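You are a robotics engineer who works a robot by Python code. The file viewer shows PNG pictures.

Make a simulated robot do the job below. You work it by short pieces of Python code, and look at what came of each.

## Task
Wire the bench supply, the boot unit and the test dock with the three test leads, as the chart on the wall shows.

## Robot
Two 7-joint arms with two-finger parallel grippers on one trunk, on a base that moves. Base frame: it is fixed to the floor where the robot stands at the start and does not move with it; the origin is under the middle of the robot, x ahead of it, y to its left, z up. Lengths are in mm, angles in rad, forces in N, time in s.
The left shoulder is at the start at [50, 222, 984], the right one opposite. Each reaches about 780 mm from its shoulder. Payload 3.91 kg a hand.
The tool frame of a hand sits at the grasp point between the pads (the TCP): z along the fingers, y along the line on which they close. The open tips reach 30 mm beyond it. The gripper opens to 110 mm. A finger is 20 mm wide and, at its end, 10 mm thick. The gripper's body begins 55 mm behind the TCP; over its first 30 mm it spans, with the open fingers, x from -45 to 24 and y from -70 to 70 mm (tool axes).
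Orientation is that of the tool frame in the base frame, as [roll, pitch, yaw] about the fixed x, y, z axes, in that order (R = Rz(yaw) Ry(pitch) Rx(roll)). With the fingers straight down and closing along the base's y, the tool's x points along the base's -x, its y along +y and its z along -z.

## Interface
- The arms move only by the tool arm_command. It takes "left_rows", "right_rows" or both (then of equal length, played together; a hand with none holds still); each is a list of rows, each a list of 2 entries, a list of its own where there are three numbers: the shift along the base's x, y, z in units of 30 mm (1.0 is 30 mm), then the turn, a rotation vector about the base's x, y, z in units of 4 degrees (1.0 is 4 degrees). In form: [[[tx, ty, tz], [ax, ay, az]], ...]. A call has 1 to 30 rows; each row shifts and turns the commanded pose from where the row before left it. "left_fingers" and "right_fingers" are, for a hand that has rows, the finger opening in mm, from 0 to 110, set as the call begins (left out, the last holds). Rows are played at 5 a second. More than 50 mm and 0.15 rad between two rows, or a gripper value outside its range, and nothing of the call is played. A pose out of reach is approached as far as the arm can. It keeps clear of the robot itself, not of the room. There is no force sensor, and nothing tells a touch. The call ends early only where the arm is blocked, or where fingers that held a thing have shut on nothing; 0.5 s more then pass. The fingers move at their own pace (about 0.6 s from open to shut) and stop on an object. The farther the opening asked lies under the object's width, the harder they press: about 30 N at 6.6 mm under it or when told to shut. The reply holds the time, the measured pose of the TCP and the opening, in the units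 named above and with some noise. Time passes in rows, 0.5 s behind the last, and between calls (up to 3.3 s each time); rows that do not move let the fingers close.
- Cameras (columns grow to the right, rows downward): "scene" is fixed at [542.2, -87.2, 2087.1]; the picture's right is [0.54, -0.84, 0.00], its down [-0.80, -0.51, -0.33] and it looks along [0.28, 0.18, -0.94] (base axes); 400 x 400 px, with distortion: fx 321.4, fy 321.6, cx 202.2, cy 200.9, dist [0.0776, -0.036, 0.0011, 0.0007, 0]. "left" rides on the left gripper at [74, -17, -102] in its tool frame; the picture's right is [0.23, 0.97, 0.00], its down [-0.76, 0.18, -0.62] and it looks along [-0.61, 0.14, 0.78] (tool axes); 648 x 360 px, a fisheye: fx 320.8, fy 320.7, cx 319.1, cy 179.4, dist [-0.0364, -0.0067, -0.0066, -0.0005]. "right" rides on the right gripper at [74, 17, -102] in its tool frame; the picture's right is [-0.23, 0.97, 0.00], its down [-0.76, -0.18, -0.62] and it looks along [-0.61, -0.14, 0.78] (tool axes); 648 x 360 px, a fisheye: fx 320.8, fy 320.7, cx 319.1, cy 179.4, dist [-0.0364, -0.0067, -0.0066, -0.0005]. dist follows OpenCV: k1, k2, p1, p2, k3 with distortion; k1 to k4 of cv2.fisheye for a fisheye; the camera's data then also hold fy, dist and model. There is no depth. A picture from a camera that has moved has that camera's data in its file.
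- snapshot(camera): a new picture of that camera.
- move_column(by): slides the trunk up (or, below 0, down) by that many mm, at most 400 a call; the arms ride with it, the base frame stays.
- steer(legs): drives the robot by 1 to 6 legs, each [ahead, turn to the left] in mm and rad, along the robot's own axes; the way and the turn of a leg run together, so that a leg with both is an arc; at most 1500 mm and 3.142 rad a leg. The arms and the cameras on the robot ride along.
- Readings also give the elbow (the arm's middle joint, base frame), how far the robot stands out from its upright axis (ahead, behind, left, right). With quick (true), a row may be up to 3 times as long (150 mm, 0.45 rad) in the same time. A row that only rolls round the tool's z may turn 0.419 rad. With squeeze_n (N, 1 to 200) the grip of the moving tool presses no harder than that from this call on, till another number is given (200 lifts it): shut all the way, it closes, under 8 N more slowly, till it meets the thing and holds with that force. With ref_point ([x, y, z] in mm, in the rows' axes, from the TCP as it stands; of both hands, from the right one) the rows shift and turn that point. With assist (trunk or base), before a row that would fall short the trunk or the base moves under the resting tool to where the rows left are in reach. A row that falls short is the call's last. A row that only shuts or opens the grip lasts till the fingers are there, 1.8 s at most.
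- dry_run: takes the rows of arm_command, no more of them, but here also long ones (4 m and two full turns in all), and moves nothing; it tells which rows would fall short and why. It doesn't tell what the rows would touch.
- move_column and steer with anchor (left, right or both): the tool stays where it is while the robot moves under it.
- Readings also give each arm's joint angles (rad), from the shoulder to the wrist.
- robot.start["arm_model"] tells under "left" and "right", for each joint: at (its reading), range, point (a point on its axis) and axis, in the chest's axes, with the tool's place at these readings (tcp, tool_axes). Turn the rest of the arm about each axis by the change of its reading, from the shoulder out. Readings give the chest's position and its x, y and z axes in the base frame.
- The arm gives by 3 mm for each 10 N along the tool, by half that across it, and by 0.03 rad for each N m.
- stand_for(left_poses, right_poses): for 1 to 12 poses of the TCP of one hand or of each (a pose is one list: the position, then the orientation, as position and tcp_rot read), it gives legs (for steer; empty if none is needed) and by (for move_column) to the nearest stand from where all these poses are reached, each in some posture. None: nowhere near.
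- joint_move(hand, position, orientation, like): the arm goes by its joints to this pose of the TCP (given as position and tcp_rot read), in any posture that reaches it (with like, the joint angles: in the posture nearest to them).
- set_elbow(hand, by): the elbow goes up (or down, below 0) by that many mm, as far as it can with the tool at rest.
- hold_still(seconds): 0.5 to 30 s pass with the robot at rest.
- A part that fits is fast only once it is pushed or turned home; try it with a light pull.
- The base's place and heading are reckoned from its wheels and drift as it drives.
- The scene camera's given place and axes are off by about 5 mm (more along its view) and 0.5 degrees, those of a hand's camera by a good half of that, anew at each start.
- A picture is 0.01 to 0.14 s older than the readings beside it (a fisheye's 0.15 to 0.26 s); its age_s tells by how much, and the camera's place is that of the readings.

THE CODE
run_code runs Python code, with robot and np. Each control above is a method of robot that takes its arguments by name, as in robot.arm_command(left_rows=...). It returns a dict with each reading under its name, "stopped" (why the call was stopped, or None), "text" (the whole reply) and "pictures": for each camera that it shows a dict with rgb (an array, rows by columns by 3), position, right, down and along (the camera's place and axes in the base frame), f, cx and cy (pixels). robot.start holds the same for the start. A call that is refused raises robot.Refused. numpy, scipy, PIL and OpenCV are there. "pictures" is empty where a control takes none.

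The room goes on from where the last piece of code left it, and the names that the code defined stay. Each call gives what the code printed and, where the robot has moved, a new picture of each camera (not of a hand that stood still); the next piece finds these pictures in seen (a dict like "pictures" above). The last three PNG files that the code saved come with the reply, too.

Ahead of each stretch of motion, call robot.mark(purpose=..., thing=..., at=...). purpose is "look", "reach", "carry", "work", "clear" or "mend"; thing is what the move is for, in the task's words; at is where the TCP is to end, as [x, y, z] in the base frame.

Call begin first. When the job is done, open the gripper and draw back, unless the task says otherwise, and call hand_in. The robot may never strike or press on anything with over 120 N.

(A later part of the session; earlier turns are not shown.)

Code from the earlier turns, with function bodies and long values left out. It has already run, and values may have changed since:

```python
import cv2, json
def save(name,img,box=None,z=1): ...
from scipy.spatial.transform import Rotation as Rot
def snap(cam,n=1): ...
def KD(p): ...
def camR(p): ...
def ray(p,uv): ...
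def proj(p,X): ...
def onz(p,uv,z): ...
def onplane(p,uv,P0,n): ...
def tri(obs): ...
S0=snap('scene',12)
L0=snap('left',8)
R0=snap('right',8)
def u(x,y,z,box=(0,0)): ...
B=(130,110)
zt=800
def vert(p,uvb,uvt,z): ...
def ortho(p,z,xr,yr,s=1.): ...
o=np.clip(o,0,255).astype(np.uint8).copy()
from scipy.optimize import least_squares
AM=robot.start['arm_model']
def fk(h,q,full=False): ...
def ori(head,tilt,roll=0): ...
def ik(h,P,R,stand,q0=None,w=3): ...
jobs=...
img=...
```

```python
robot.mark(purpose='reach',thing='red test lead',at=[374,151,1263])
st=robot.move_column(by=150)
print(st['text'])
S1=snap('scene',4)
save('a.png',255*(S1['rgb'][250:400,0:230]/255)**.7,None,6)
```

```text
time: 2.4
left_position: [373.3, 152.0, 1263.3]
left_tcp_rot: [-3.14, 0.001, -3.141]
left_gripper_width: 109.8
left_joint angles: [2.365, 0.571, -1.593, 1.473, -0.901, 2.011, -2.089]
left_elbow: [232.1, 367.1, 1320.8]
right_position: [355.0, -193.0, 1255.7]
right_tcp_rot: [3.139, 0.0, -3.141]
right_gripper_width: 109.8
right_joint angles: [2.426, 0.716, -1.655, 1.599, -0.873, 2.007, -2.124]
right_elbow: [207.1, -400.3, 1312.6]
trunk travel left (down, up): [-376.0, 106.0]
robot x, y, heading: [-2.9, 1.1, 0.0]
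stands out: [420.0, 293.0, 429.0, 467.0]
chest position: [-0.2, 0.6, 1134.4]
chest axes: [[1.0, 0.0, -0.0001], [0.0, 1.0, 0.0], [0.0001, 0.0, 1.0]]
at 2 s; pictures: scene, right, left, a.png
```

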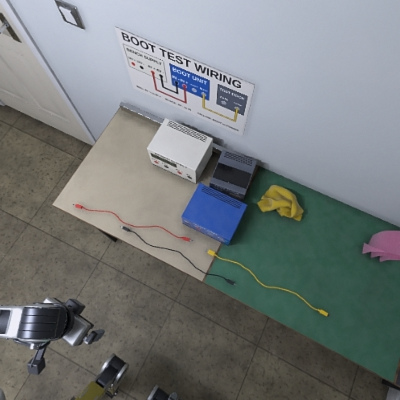

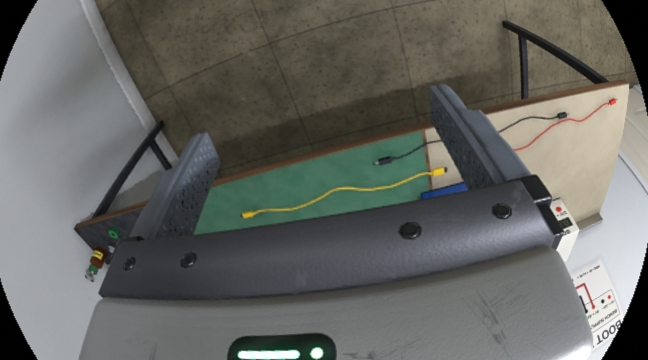

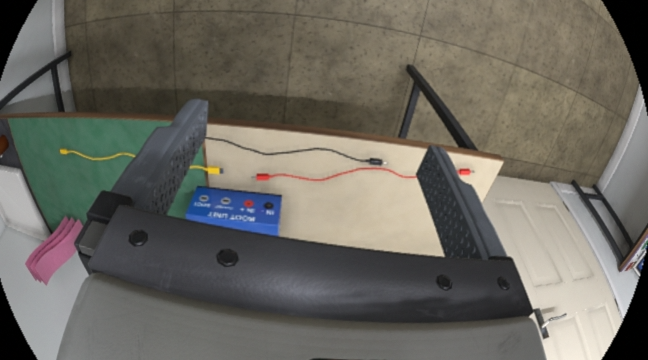

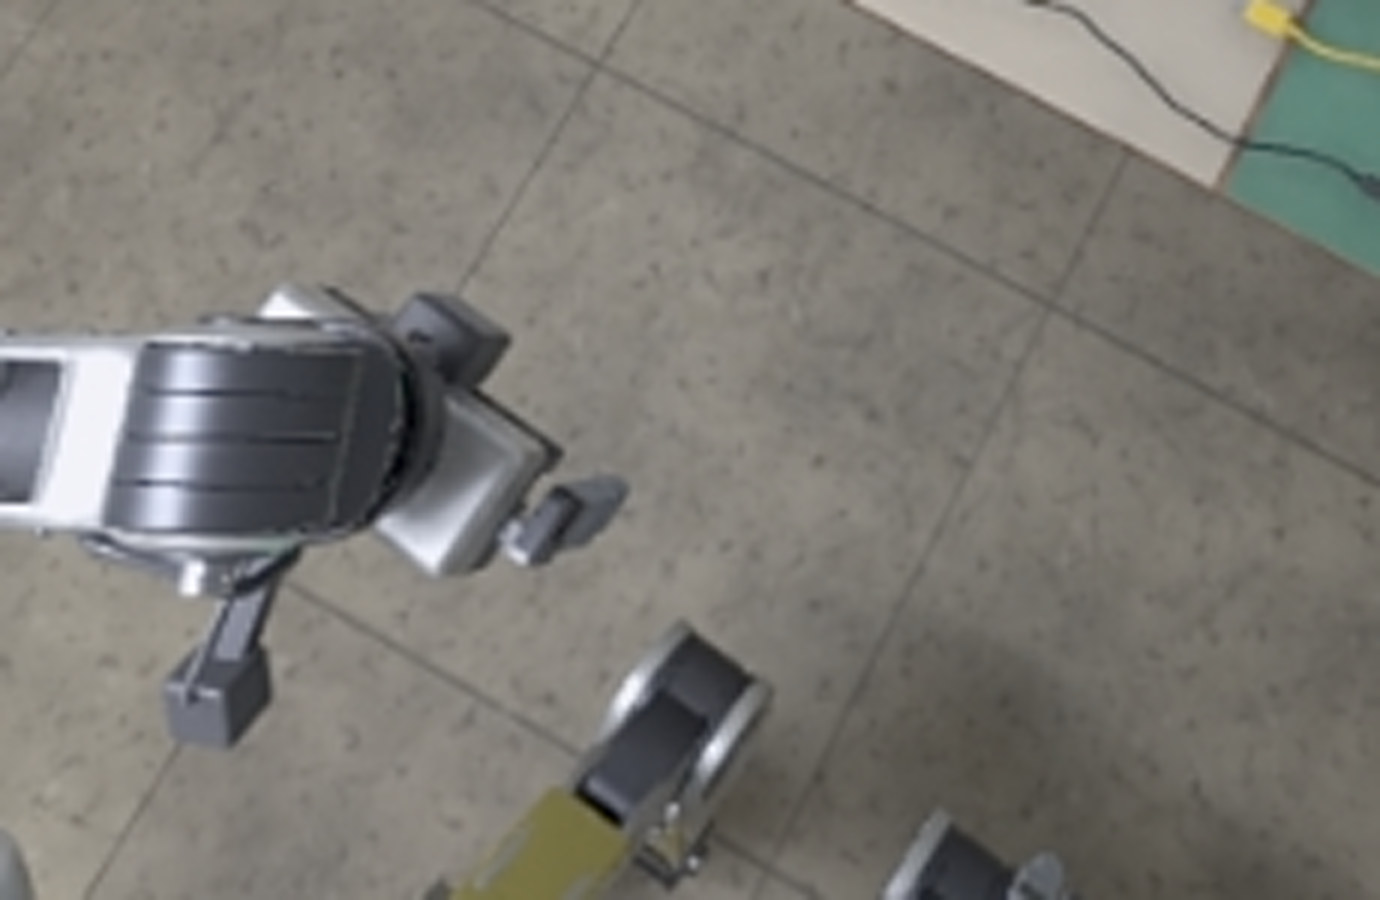

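```python
L1=snap('left',6);R1=snap('right',6)
print([robot.snapshot(camera='left')['pictures']['left']['position'] for i in range(4)])
robot.mark(purpose='reach',thing='red test lead',at=[750,221,1263])
st=robot.steer(legs=[[150,0.1],[245,0]])
print(st['text'])
S2=snap('scene',4);L2=snap('left',6);R2=snap('right',6)
save('a.png',L1['rgb'][::-1,::-1],(330,110,480,210),8)
save('b.png',S2['rgb'],None,2.5)
```

```text
[array([ 302.3,  135.9, 1366.9]), array([ 302.3,  135.9, 1366.9]), array([ 302.3,  135.9, 1366.9]), array([ 302.3,  135.9, 1366.9])]
time: 5.5
left_position: [756.2, 212.6, 1263.9]
left_tcp_rot: [-3.141, 0.0, -3.052]
left_gripper_width: 109.8
left_joint angles: [2.367, 0.569, -1.593, 1.473, -0.901, 2.011, -2.089]
left_elbow: [597.1, 412.1, 1321.9]
right_position: [767.6, -131.3, 1256.4]
right_tcp_rot: [3.141, 0.002, -3.052]
right_gripper_width: 109.8
right_joint angles: [2.428, 0.714, -1.653, 1.597, -0.873, 2.009, -2.124]
right_elbow: [639.0, -353.5, 1312.7]
trunk travel left (down, up): [-376.0, 107.0]
robot x, y, heading: [396.1, 29.3, 0.089]
stands out: [420.0, 293.0, 428.0, 466.0]
chest position: [398.8, 29.3, 1133.1]
chest axes: [[0.9961, 0.0887, -0.0003], [-0.0887, 0.9961, 0.0], [0.0003, 0.0, 1.0]]
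at 5 s; pictures: scene, right, left, a.png, b.png
```

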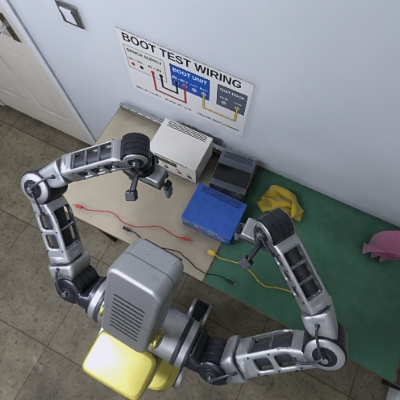

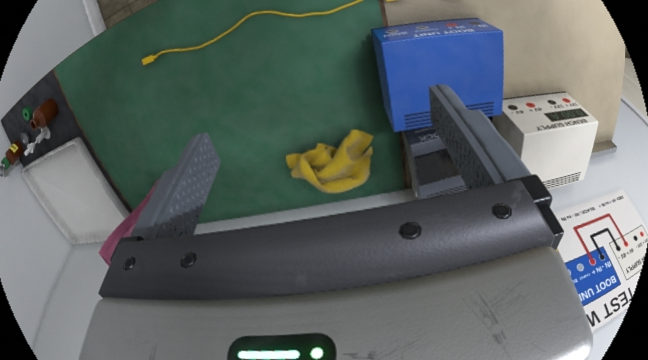

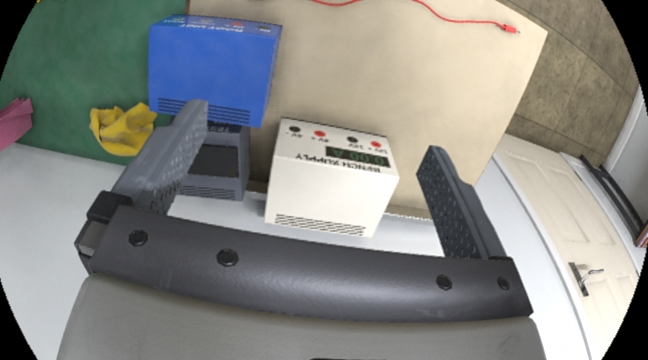

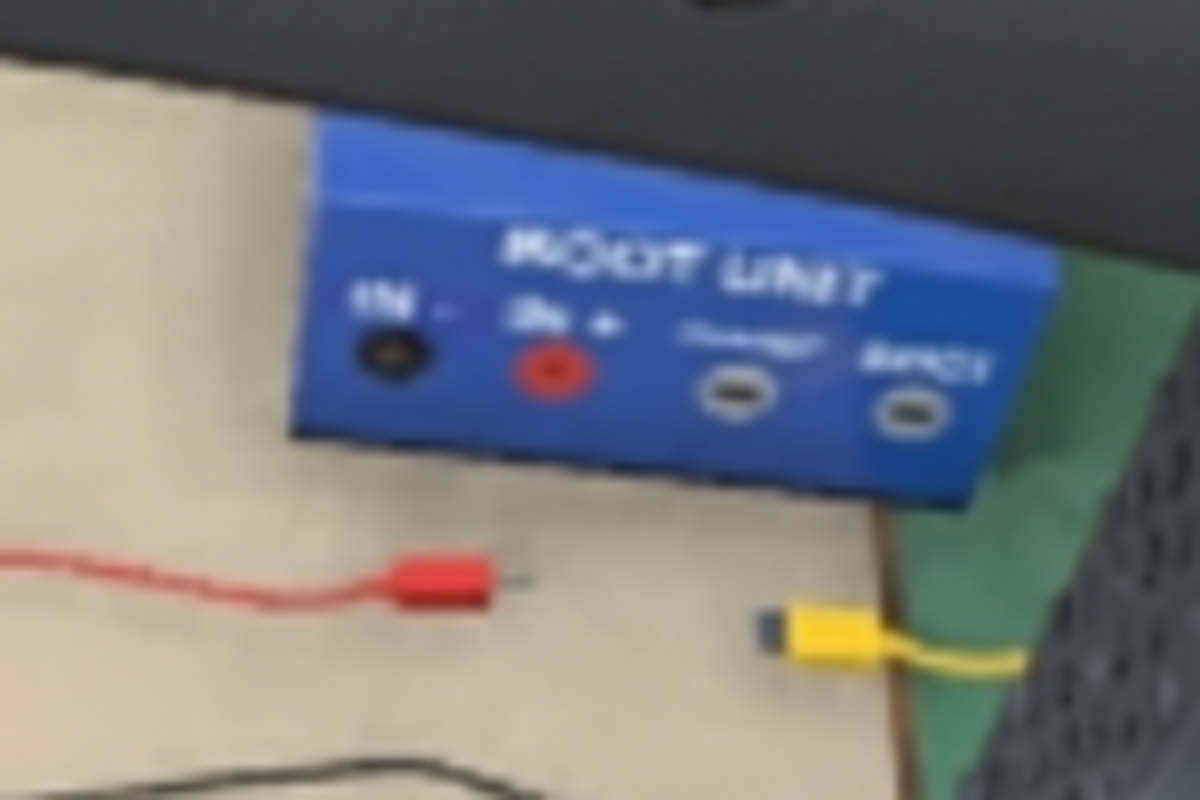

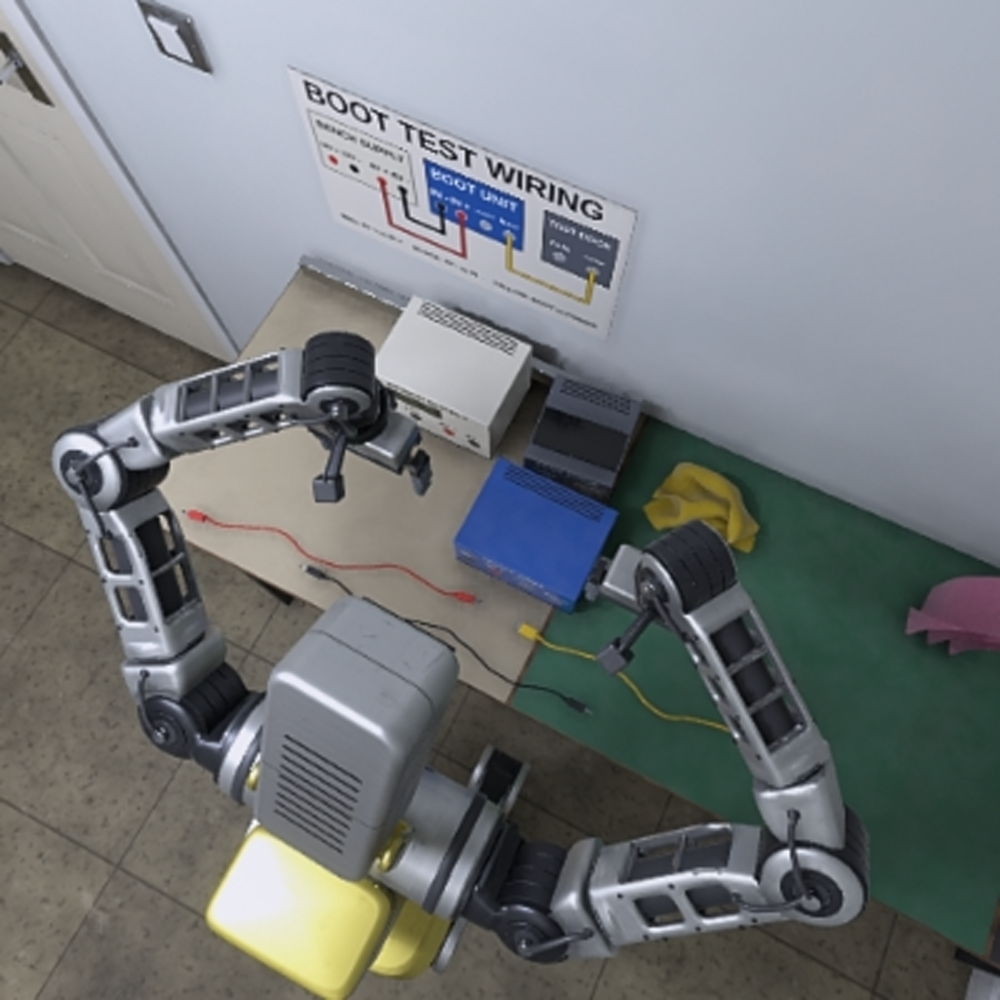

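```python
def view(p,target,fov=40,W=1000,H=700,up=(0,0,1),gamma=1):
    # virtual upright pinhole view; returns a picture dict
    a=np.array(target,float)-p['position']; a/=np.linalg.norm(a)
    r=np.cross(a,up); r/=np.linalg.norm(r); d=np.cross(a,r)
    f=W/2/np.tan(np.radians(fov/2))
    xx,yy=np.meshgrid((np.arange(W)-W/2)/f,(np.arange(H)-H/2)/f)
    X=p['position']+100*(xx[...,None]*r+yy[...,None]*d+a)
    uv=proj(p,X.reshape(-1,3)).reshape(H,W,2).astype(np.float32)
    im=cv2.remap(p['rgb'].astype(np.float32),uv[...,0],uv[...,1],cv2.INTER_CUBIC)
    im=255*(np.clip(im,0,255)/255)**gamma
    return dict(rgb=im,position=p['position'],right=r,down=d,along=a,f=f,fy=f,cx=W/2,cy=H/2,dist=np.zeros(5),model='radial',src=p)
va=view(L2,(950,200,860),70,1400,1000,gamma=.8);vb=view(R2,(950,150,860),65,1400,1000,gamma=.8);vc=view(R2,(1170,380,1080),45)
save('a.png',va['rgb']);save('b.png',vb['rgb']);save('c.png',vc['rgb'])
```

```text
at 5 s; pictures: a.png, b.png, c.png
```

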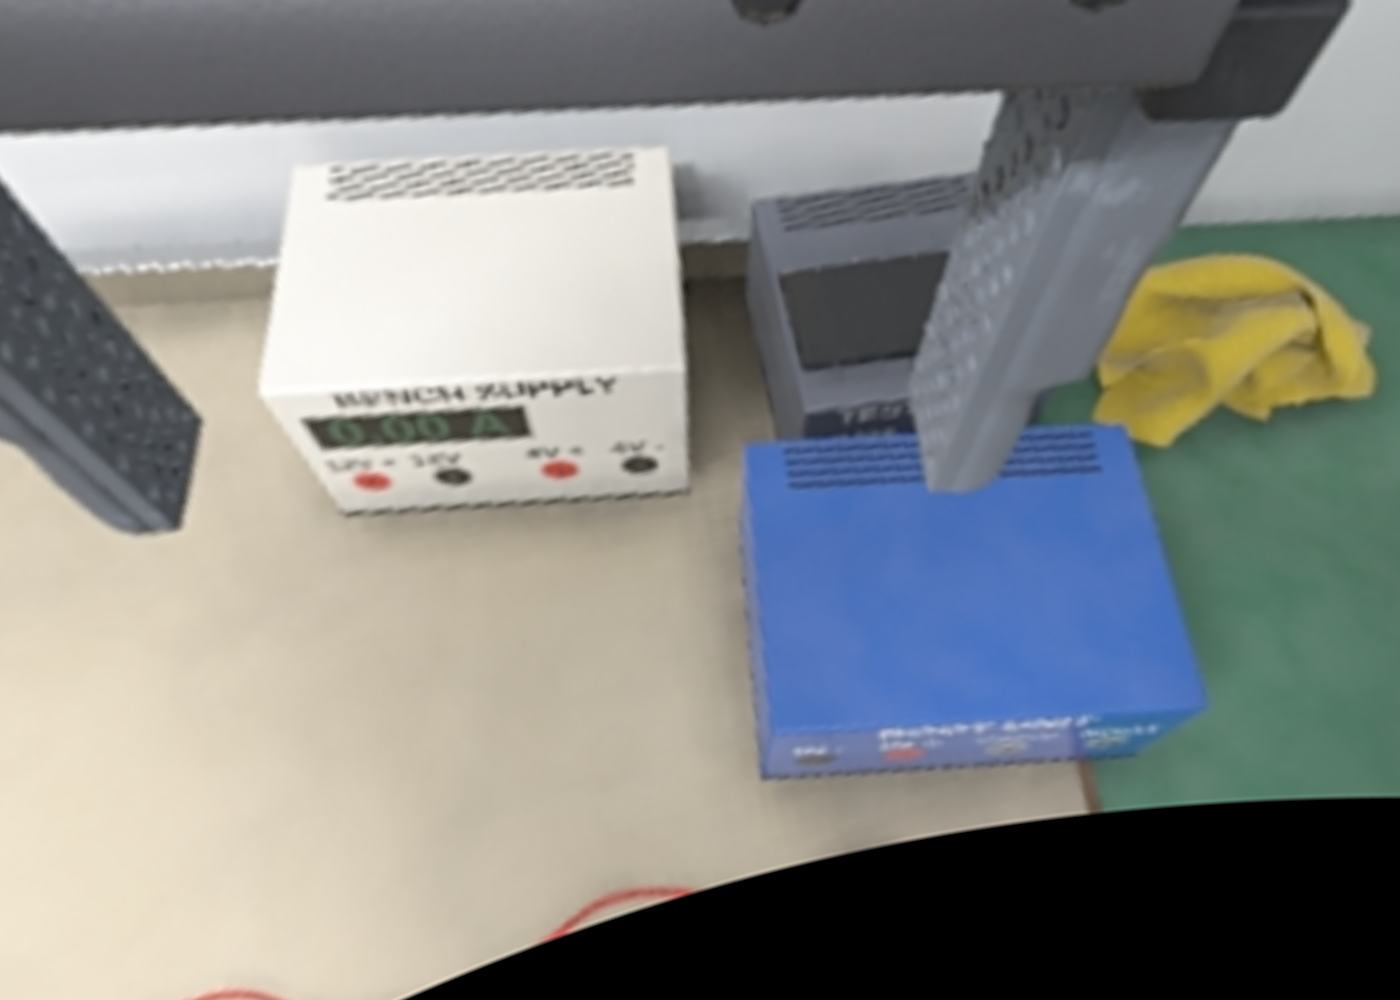

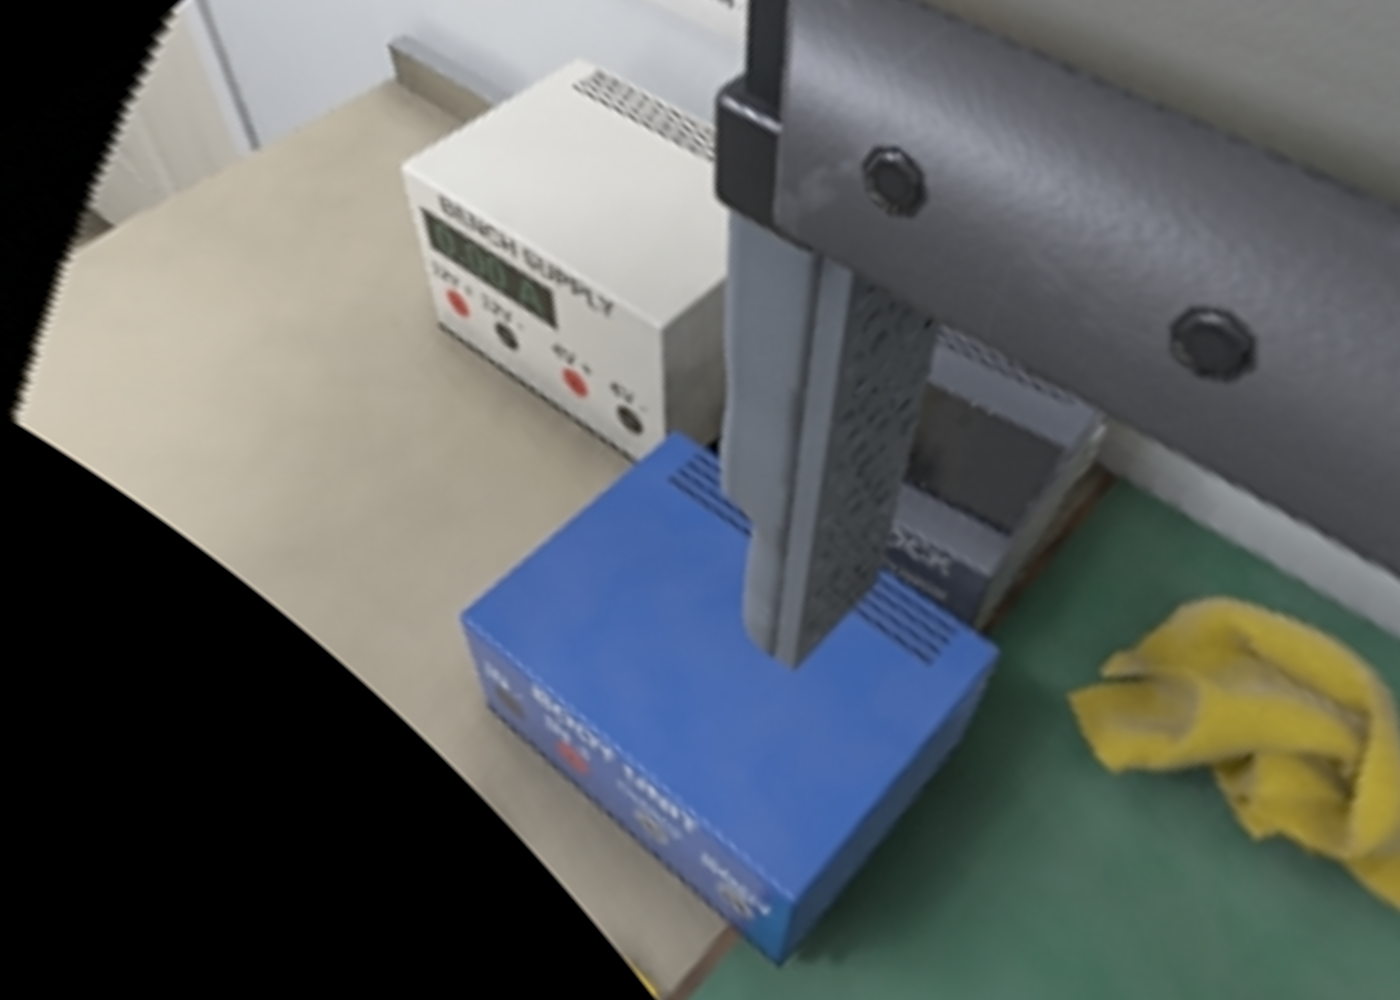

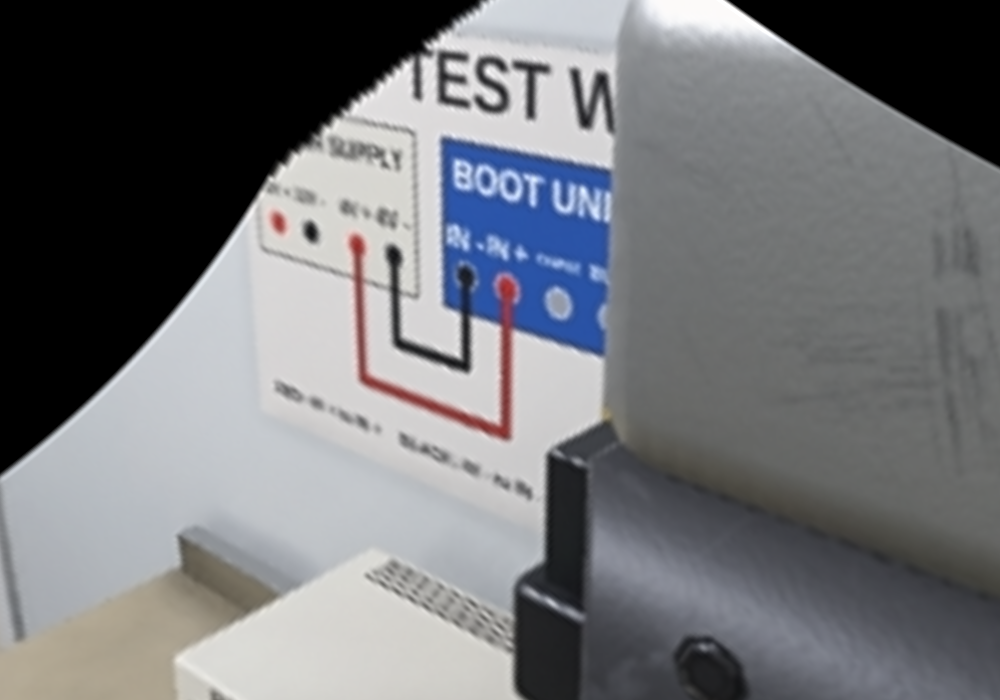

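```python
pairs={'supTFL':((260,390),(403,167)),'supTFR':((685,366),(661,325)),'supTBL':((296,166),(582,60)),'12+':((372,481),(458,302)),'12-':((452,476),(508,336)),'4+':((560,469),(575,381)),'4-':((639,465),(630,419)),
'supBFL':((345,513),(439,323)),'bootTFL':((762,734),(461,615)),'bootTFR':((1206,708),(791,897)),'bootTBL':((746,444),(674,432)),'bootTBR':((1126,424),(1000,650)),'bootBFL':((761,777),(488,708)),'bootBFR':((1135,756),(779,962)),
'IN-':((815,759),(508,700)),'IN+':((904,754),(573,756)),'CH':((1006,749),(651,826)),'BOOT':((1101,743),(735,898))}
for k,(a,b) in pairs.items():
    X,e=tri([(va,np.array(a)),(vb,np.array(b))]); print(k,X.round(1),e)
print('redL',onz(L2,np.array([510,28.5]),807),tri([(L2,np.array([510,28.5])),(L1,np.array([464.5,171.5]))]))

def Rm(st,h): return Rot.from_euler('xyz',st[h+'_tcp_rot']).as_matrix()
CMD={h:[np.array(st[h+'_position'],float),Rm(st,h)] for h in ('left','right')}
def stand_now():
    c=st['chest position']; return (c[0],c[1],st['robot x, y, heading'][2],c[2])
def plan(h,wps,v=35,w=7.0,ease=True,n=None,smooth=0):
    # wps: list of (P,R); returns the poses of the rows
    Ps=[CMD[h][0]]+[np.array(p,float) for p,_ in wps]; Rs=[CMD[h][1]]
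    for _,r in wps: Rs.append(Rs[-1] if r is None else r)
    rv=[Rot.from_matrix(Rs[i+1]@Rs[i].T).as_rotvec() for i in range(len(wps))]
    c=np.array([max(np.linalg.norm(Ps[i+1]-Ps[i])/v,np.degrees(np.linalg.norm(rv[i]))/w,1e-6) for i in range(len(wps))])
    T=np.r_[0,np.cumsum(c)]
    if n is None: n=max(1,int(np.ceil(T[-1]+(1 if ease and T[-1]>1.5 else 0))))
    wt=np.ones(n)
    if ease and n>2: wt[0]=wt[-1]=.5
    s=np.cumsum(wt)/wt.sum()*T[-1]
    def at(x):
        x=min(max(x,0),T[-1]); i=min(np.searchsorted(T,x,side='right')-1,len(wps)-1); f=(x-T[i])/c[i]
        return Ps[i]+f*(Ps[i+1]-Ps[i]),Rot.from_rotvec(rv[i]*f).as_matrix()@Rs[i]
    out=[]
    for x in s:
        p,r=at(x); d=min(smooth,x,T[-1]-x)
        if d>1e-6: p=np.mean([at(x+k*d)[0] for k in np.linspace(-1,1,7)],0)
        out.append((p,r))
    return out
def torows(h,poses):
    p0,r0=CMD[h]; rows=[]
    for p,r in poses:
        rows.append([((p-p0)/30).tolist(),(np.degrees(Rot.from_matrix(r@r0.T).as_rotvec())/4).tolist()]); p0,r0=p,r
    return rows
def dry(h,wps,**k):
    rows=torows(h,[(np.array(p,float),r) for p,r in wps]); print(robot.dry_run(**{h+'_rows':rows})['text'])
def report(h):
    p=np.array(st[h+'_position']); e=np.degrees(Rot.from_matrix(Rm(st,h)@CMD[h][1].T).as_rotvec())
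    print('t',st['time'],h,'pos',p,'err',(p-CMD[h][0]).round(1),'roterr',e.round(2),'grip',st[h+'_gripper_width'],'q',np.round(st[h+'_joint angles'],2),'elbow',st[h+'_elbow'],'chest',st['chest position'],'stopped',st['stopped'])
def play(poses,fingers={},**kw):
    global st
    n=max(len(p) for p in poses.values())
    poses={h:p+[p[-1]]*(n-len(p)) for h,p in poses.items()}
    for i in range(0,n,30):
        a=dict(kw)
        for h,p in poses.items():
            a[h+'_rows']=torows(h,p[i:i+30])
            if fingers.get(h) is not None and i==0: a[h+'_fingers']=fingers[h]
        st=robot.arm_command(**a)
        for h,p in poses.items(): CMD[h]=[p[i:i+30][-1][0].copy(),p[i:i+30][-1][1].copy()]
        if st['stopped']: print(st['text']); break
    for h in poses: report(h)
    return st['stopped']
def go(h,wps,fingers=None,squeeze=None,**k):
    return play({h:plan(h,wps,**k)},{h:fingers},**({'squeeze_n':squeeze} if squeeze else {}))
dry('left',[((740,340,1190),ori(15,38)),((680,470,1020),ori(60,30)),((632,550,890),ori(100,30)),((627,565,828),ori(100,30))])
```

```text
supTFL [959.  424.8 937.8] [array([0.4, 8.6]), array([ 3.9, -5.9])]
supTFR [980.2 208.9 940.3] [array([0. , 9.1]), array([ 4.8, -7. ])]
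supTBL [1117.9  443.1  935.2] [array([0.7, 6.5]), array([ 2.4, -4.9])]
12+ [959.  394.9 844. ] [array([0. , 6.6]), array([ 3.5, -4.5])]
12- [966.  349.2 840.3] [array([0. , 6.9]), array([ 3.8, -4.9])]
4+ [970.9 284.4 843.7] [array([0. , 7.6]), array([ 4.3, -5.6])]
4- [976.7 237.7 841.3] [array([0. , 7.8]), array([ 4.5, -5.9])]
supBFL [954.1 421.  809.4] [array([-0. ,  6.4]), array([ 3.5, -4.3])]
bootTFL [804.7 164.6 889.7] [array([ 0.2, 10. ]), array([ 6.7, -6.8])]
bootTFR [821.9 -44.7 899.7] [array([ 1.3, 11.7]), array([  8.5, -10.3])]
bootTBL [959.  175.4 897.7] [array([ 0.1, 10.7]), array([ 6.2, -8.4])]
bootTBR [980.4 -32.4 896.6] [array([-0.2, 10.8]), array([ 7.4, -9.9])]
bootBFL [802.1 160.1 799.6] [array([ 0.4, 11.7]), array([ 8.1, -8.3])]
bootBFR [820.6 -46.7 807.4] [array([ 1.2, 10.5]), array([ 7.7, -9.4])]
IN- [803.6 134.6 843.5] [array([ 0.4, 11.2]), array([ 7.7, -8. ])]
IN+ [808.4  88.1 842.2] [array([ 0.6, 10.9]), array([ 7.6, -8.2])]
CH [813.1  34.6 841.7] [array([ 0.9, 11.1]), array([ 7.9, -9. ])]
BOOT [819.3 -16.9 838. ] [array([ 1.1, 10.8]), array([ 7.8, -9.3])]
redL [635.521 563.93  807.   ] (array([634.853, 568.68 , 802.933]), [array([0.7, 0.4]), array([-0.6, -0.3])])
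every row is in reach
at 5 s; pictures: scene
```

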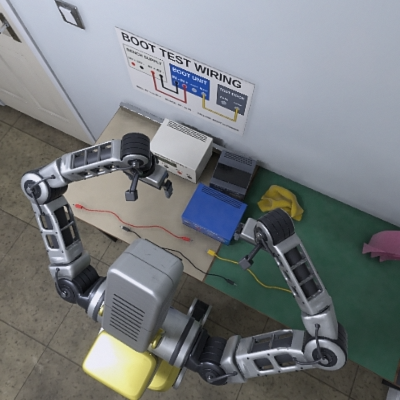

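```python
robot.mark(purpose='reach',thing='red test lead',at=[740,340,1190])
go('left',[((740,340,1190),ori(12,40))])
def shot(h,n=6):
    p=snap(h,n); p['h']=h; p['cmd']=[CMD[h][0].copy(),CMD[h][1].copy()]; p['tcp']=np.array(st[h+'_position'],float); p['R']=Rm(st,h); p['w']=st[h+'_gripper_width']; p['st']={k:v for k,v in st.items() if k!='pictures'}
    return p
L3=shot('left')
v3=view(L3,(1170,380,1000),75,1400,1100)
save('a.png',v3['rgb'])
print(L3['R'].T@(L3['position']-L3['tcp']),L3['cmd'][1].T@(L3['position']-L3['cmd'][0])); print(L3['R'].T@camR(L3))
```

```text
t 7.4 left pos [ 740.8  341.7 1189.7] err [ 0.8  1.7 -0.3] roterr [ 0.11 -0.2  -0.1 ] grip 109.8 q [ 2.54  1.25 -1.76  2.26 -1.5   1.64 -2.05] elbow [466.7, 534.6, 1221.5] chest [399.1, 29.1, 1132.6] stopped None
[  73.529  -17.238 -100.847] [ 73.279 -15.557 -99.606]
[[ 0.227 -0.762 -0.606]
 [ 0.974  0.177  0.142]
 [-0.001 -0.623  0.782]]
at 7 s; pictures: scene, left, a.png
```

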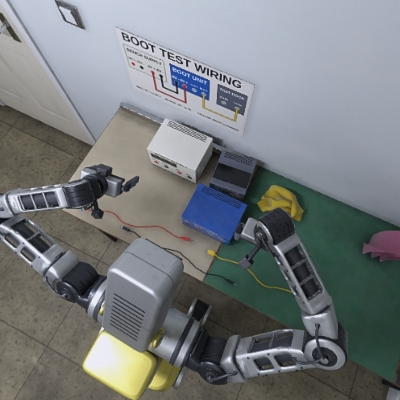

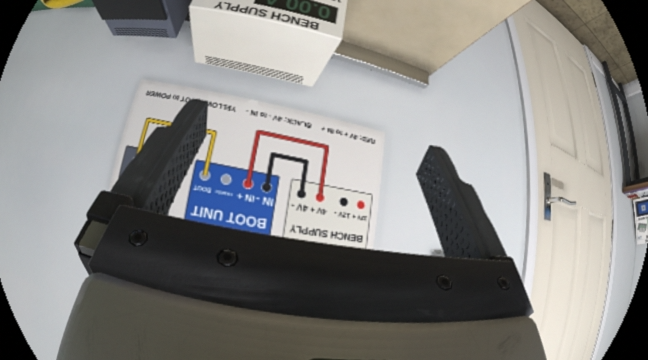

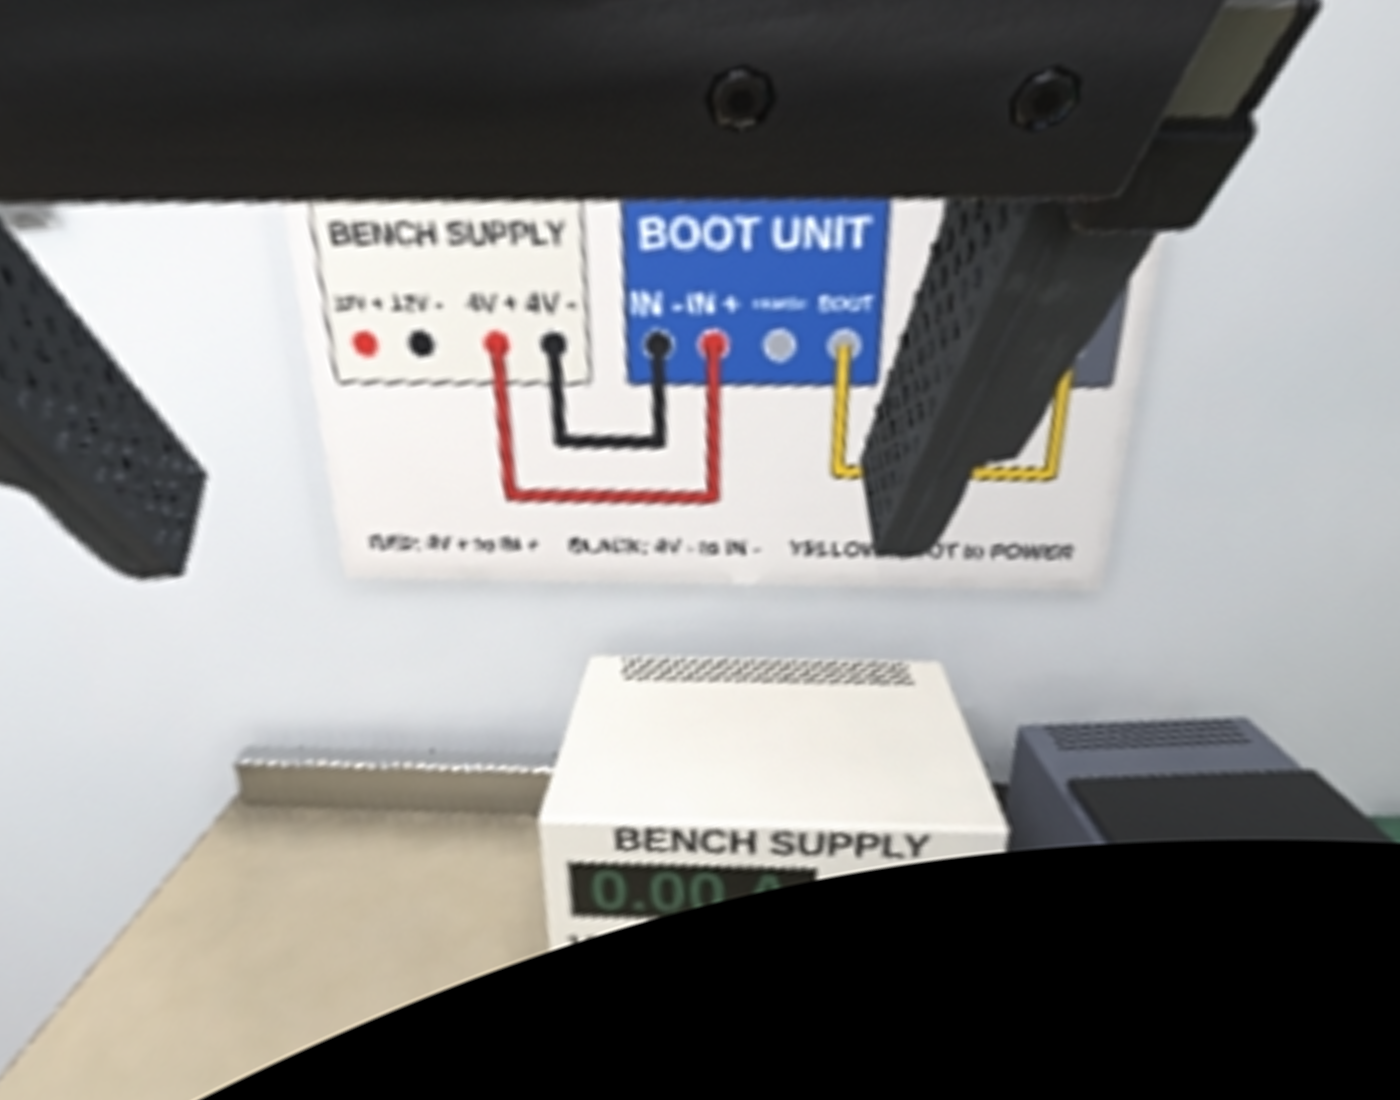

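```python
NOM={'left':dict(position=np.array([74.,-17,-102]),right=np.array([0.227,0.974,0]),down=np.array([-0.7615,0.1775,-0.623]),along=np.array([-0.607,0.1415,0.782])),
     'right':dict(position=np.array([74.,17,-102]),right=np.array([-0.227,0.974,0]),down=np.array([-0.7615,-0.1775,-0.623]),along=np.array([-0.607,-0.1415,0.782]))}
def toolpic(p,h,M=None):
    q=dict(p); q.update((M or NOM)[h]); return q
def draw(v,polys,col=(0,255,0),closed=True,img=None):
    im=np.clip(v['rgb'],0,255).astype(np.uint8).copy() if img is None else img
    for P in polys:
        uv=proj(v,np.array(P,float).reshape(-1,3))
        if len(uv)==1: cv2.drawMarker(im,tuple(int(round(x)) for x in uv[0]),col,cv2.MARKER_CROSS,14,1)
        else: cv2.polylines(im,[np.round(uv*16).astype(np.int32)],closed,col,1,cv2.LINE_AA,4)
    return im
for h,p,n in (('left',L1,'a.png'),('right',R2,'b.png')):
    v=view(toolpic(p,h),(0,0,0),90,1600,800,up=(-1,0,0),gamma=.6)
    save(n,draw(v,[[(x,s*54.9,z) for x,z in ((10,30),(-10,30),(-10,-50),(10,-50))] for s in (1,-1)]))
    globals()['vt_'+h]=v
for h in ('left','right'):
    p=robot.start['pictures'][h]; R=Rm(robot.start,h); print(R.T@(p['position']-robot.start[h+'_position']),R.T@camR(p))
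```

```text
[  72.606  -16.999 -103.866] [[ 0.229 -0.761 -0.607]
 [ 0.973  0.18   0.142]
 [ 0.001 -0.623  0.782]]
[  74.69    17.604 -101.49 ] [[-0.227 -0.761 -0.608]
 [ 0.974 -0.177 -0.142]
 [ 0.    -0.624  0.781]]
at 7 s; pictures: a.png, b.png
```

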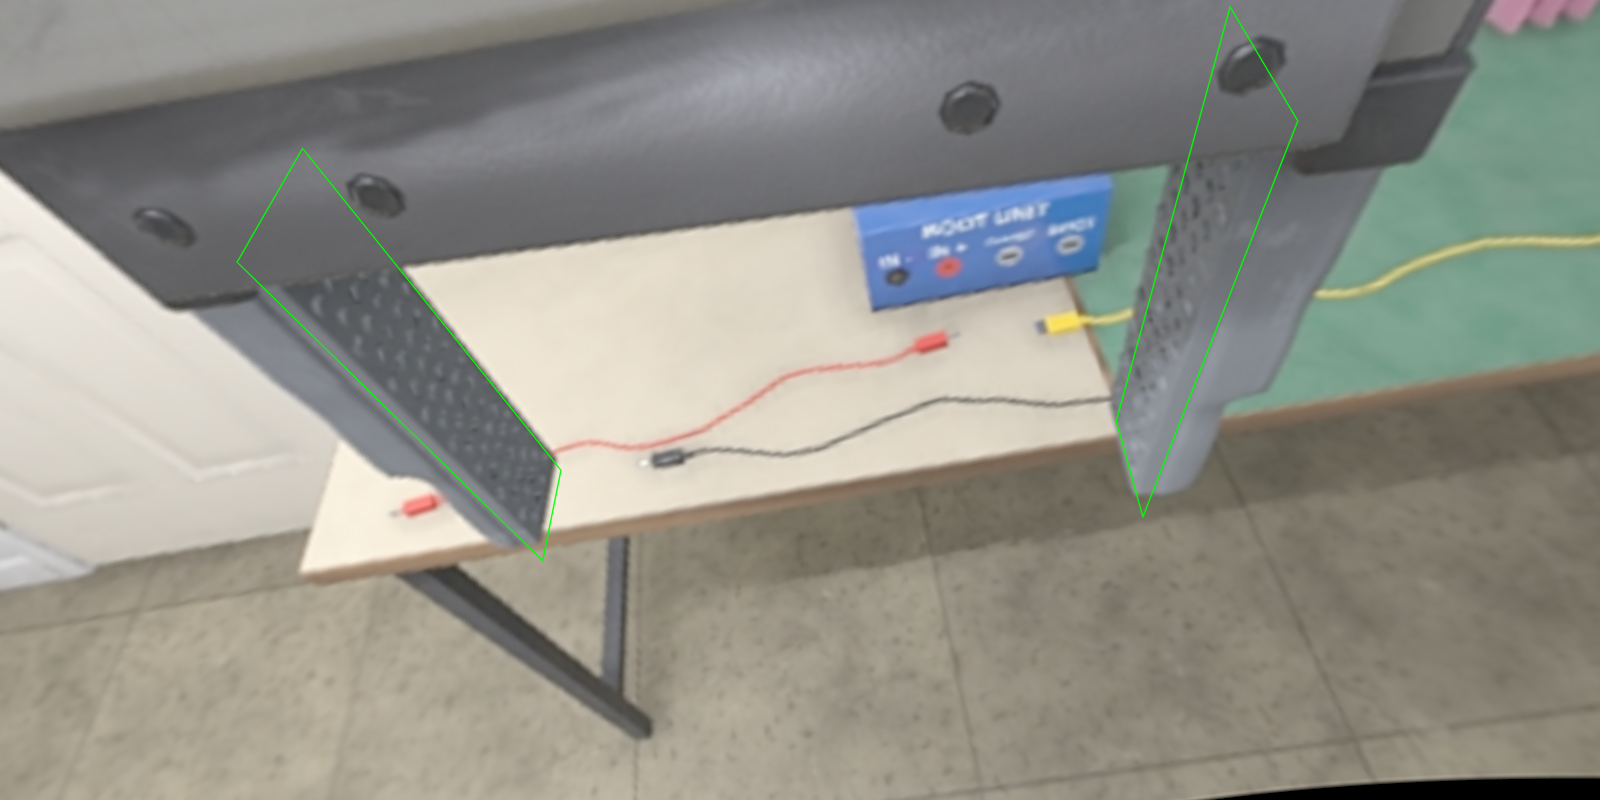

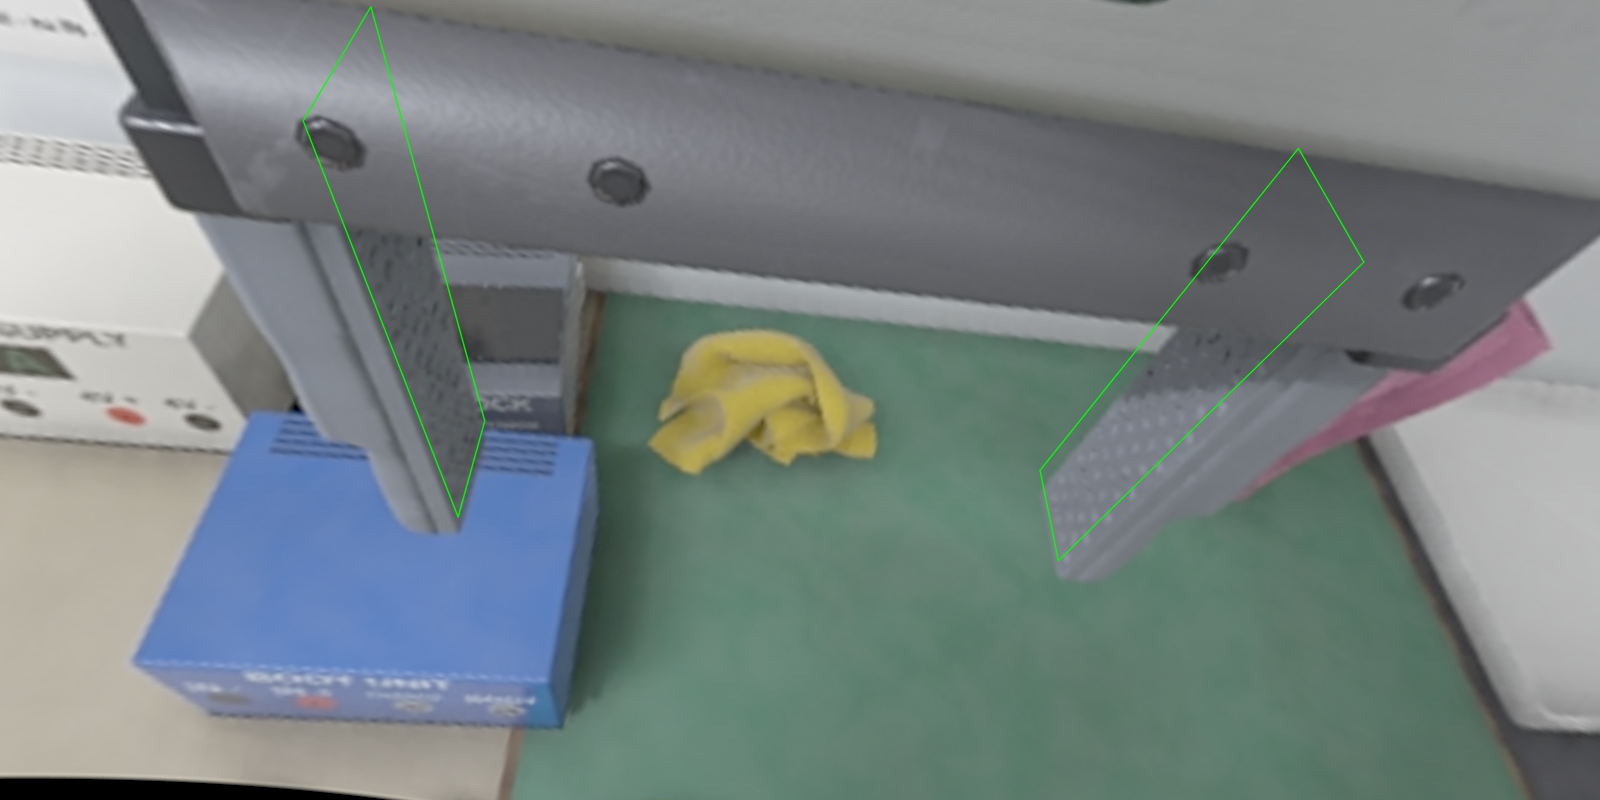

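```python
def tiles(items,r=16,z=10,cols=4,gamma=.7):
    # items: (picture, centre uv, label); crops with pixel ticks
    out=[]
    for p,c,lab in items:
        c=np.array(c,float); n=2*r*z
        xs=c[0]+(np.arange(n)-n/2)/z; ys=c[1]+(np.arange(n)-n/2)/z
        X,Y=np.meshgrid(xs,ys)
        im=cv2.remap(p['rgb'].astype(np.float32),X.astype(np.float32),Y.astype(np.float32),cv2.INTER_CUBIC)
        im=(255*(np.clip(im,0,255)/255)**gamma).astype(np.uint8).copy()
        cv2.drawMarker(im,(n//2,n//2),(0,255,0),cv2.MARKER_CROSS,12,1)
        cv2.putText(im,str(lab),(3,14),0,.5,(255,0,255),1); im[:,-1]=255; im[-1]=255
        out.append(im)
    while len(out)%cols: out.append(out[0]*0)
    return np.vstack([np.hstack(out[i:i+cols]) for i in range(0,len(out),cols)])
def raw(v,uv): return proj(v['src'],v['position']+100*ray(v,np.array(uv,float)))
G={'left':dict(c1=(541,543),c2=(556,458),c3=(1134,495),c4=(1113,400),s1=(164,227),s2=(376,195),s3=(969,107),s4=(1252,66)),
   'right':dict(c1=(459,533),c2=(484,436),c3=(1061,578),c4=(1045,486),s1=(332,142),s2=(619,182),s3=(1220,261),s4=(1433,291))}
G={h:{k:raw(globals()['vt_'+h],v) for k,v in G[h].items()} for h in G}
cs=['c1','c2','c3','c4'];ss=['s1','s2','s3','s4']
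save('a.png',tiles([(L3,G['left'][k],k) for k in cs]+[(L2,G['left'][k],k) for k in cs+ss]))
save('b.png',tiles([(R0,G['right'][k],k) for k in cs]+[(R2,G['right'][k],k) for k in cs+ss]))
```

```text
at 7 s; pictures: a.png, b.png
```

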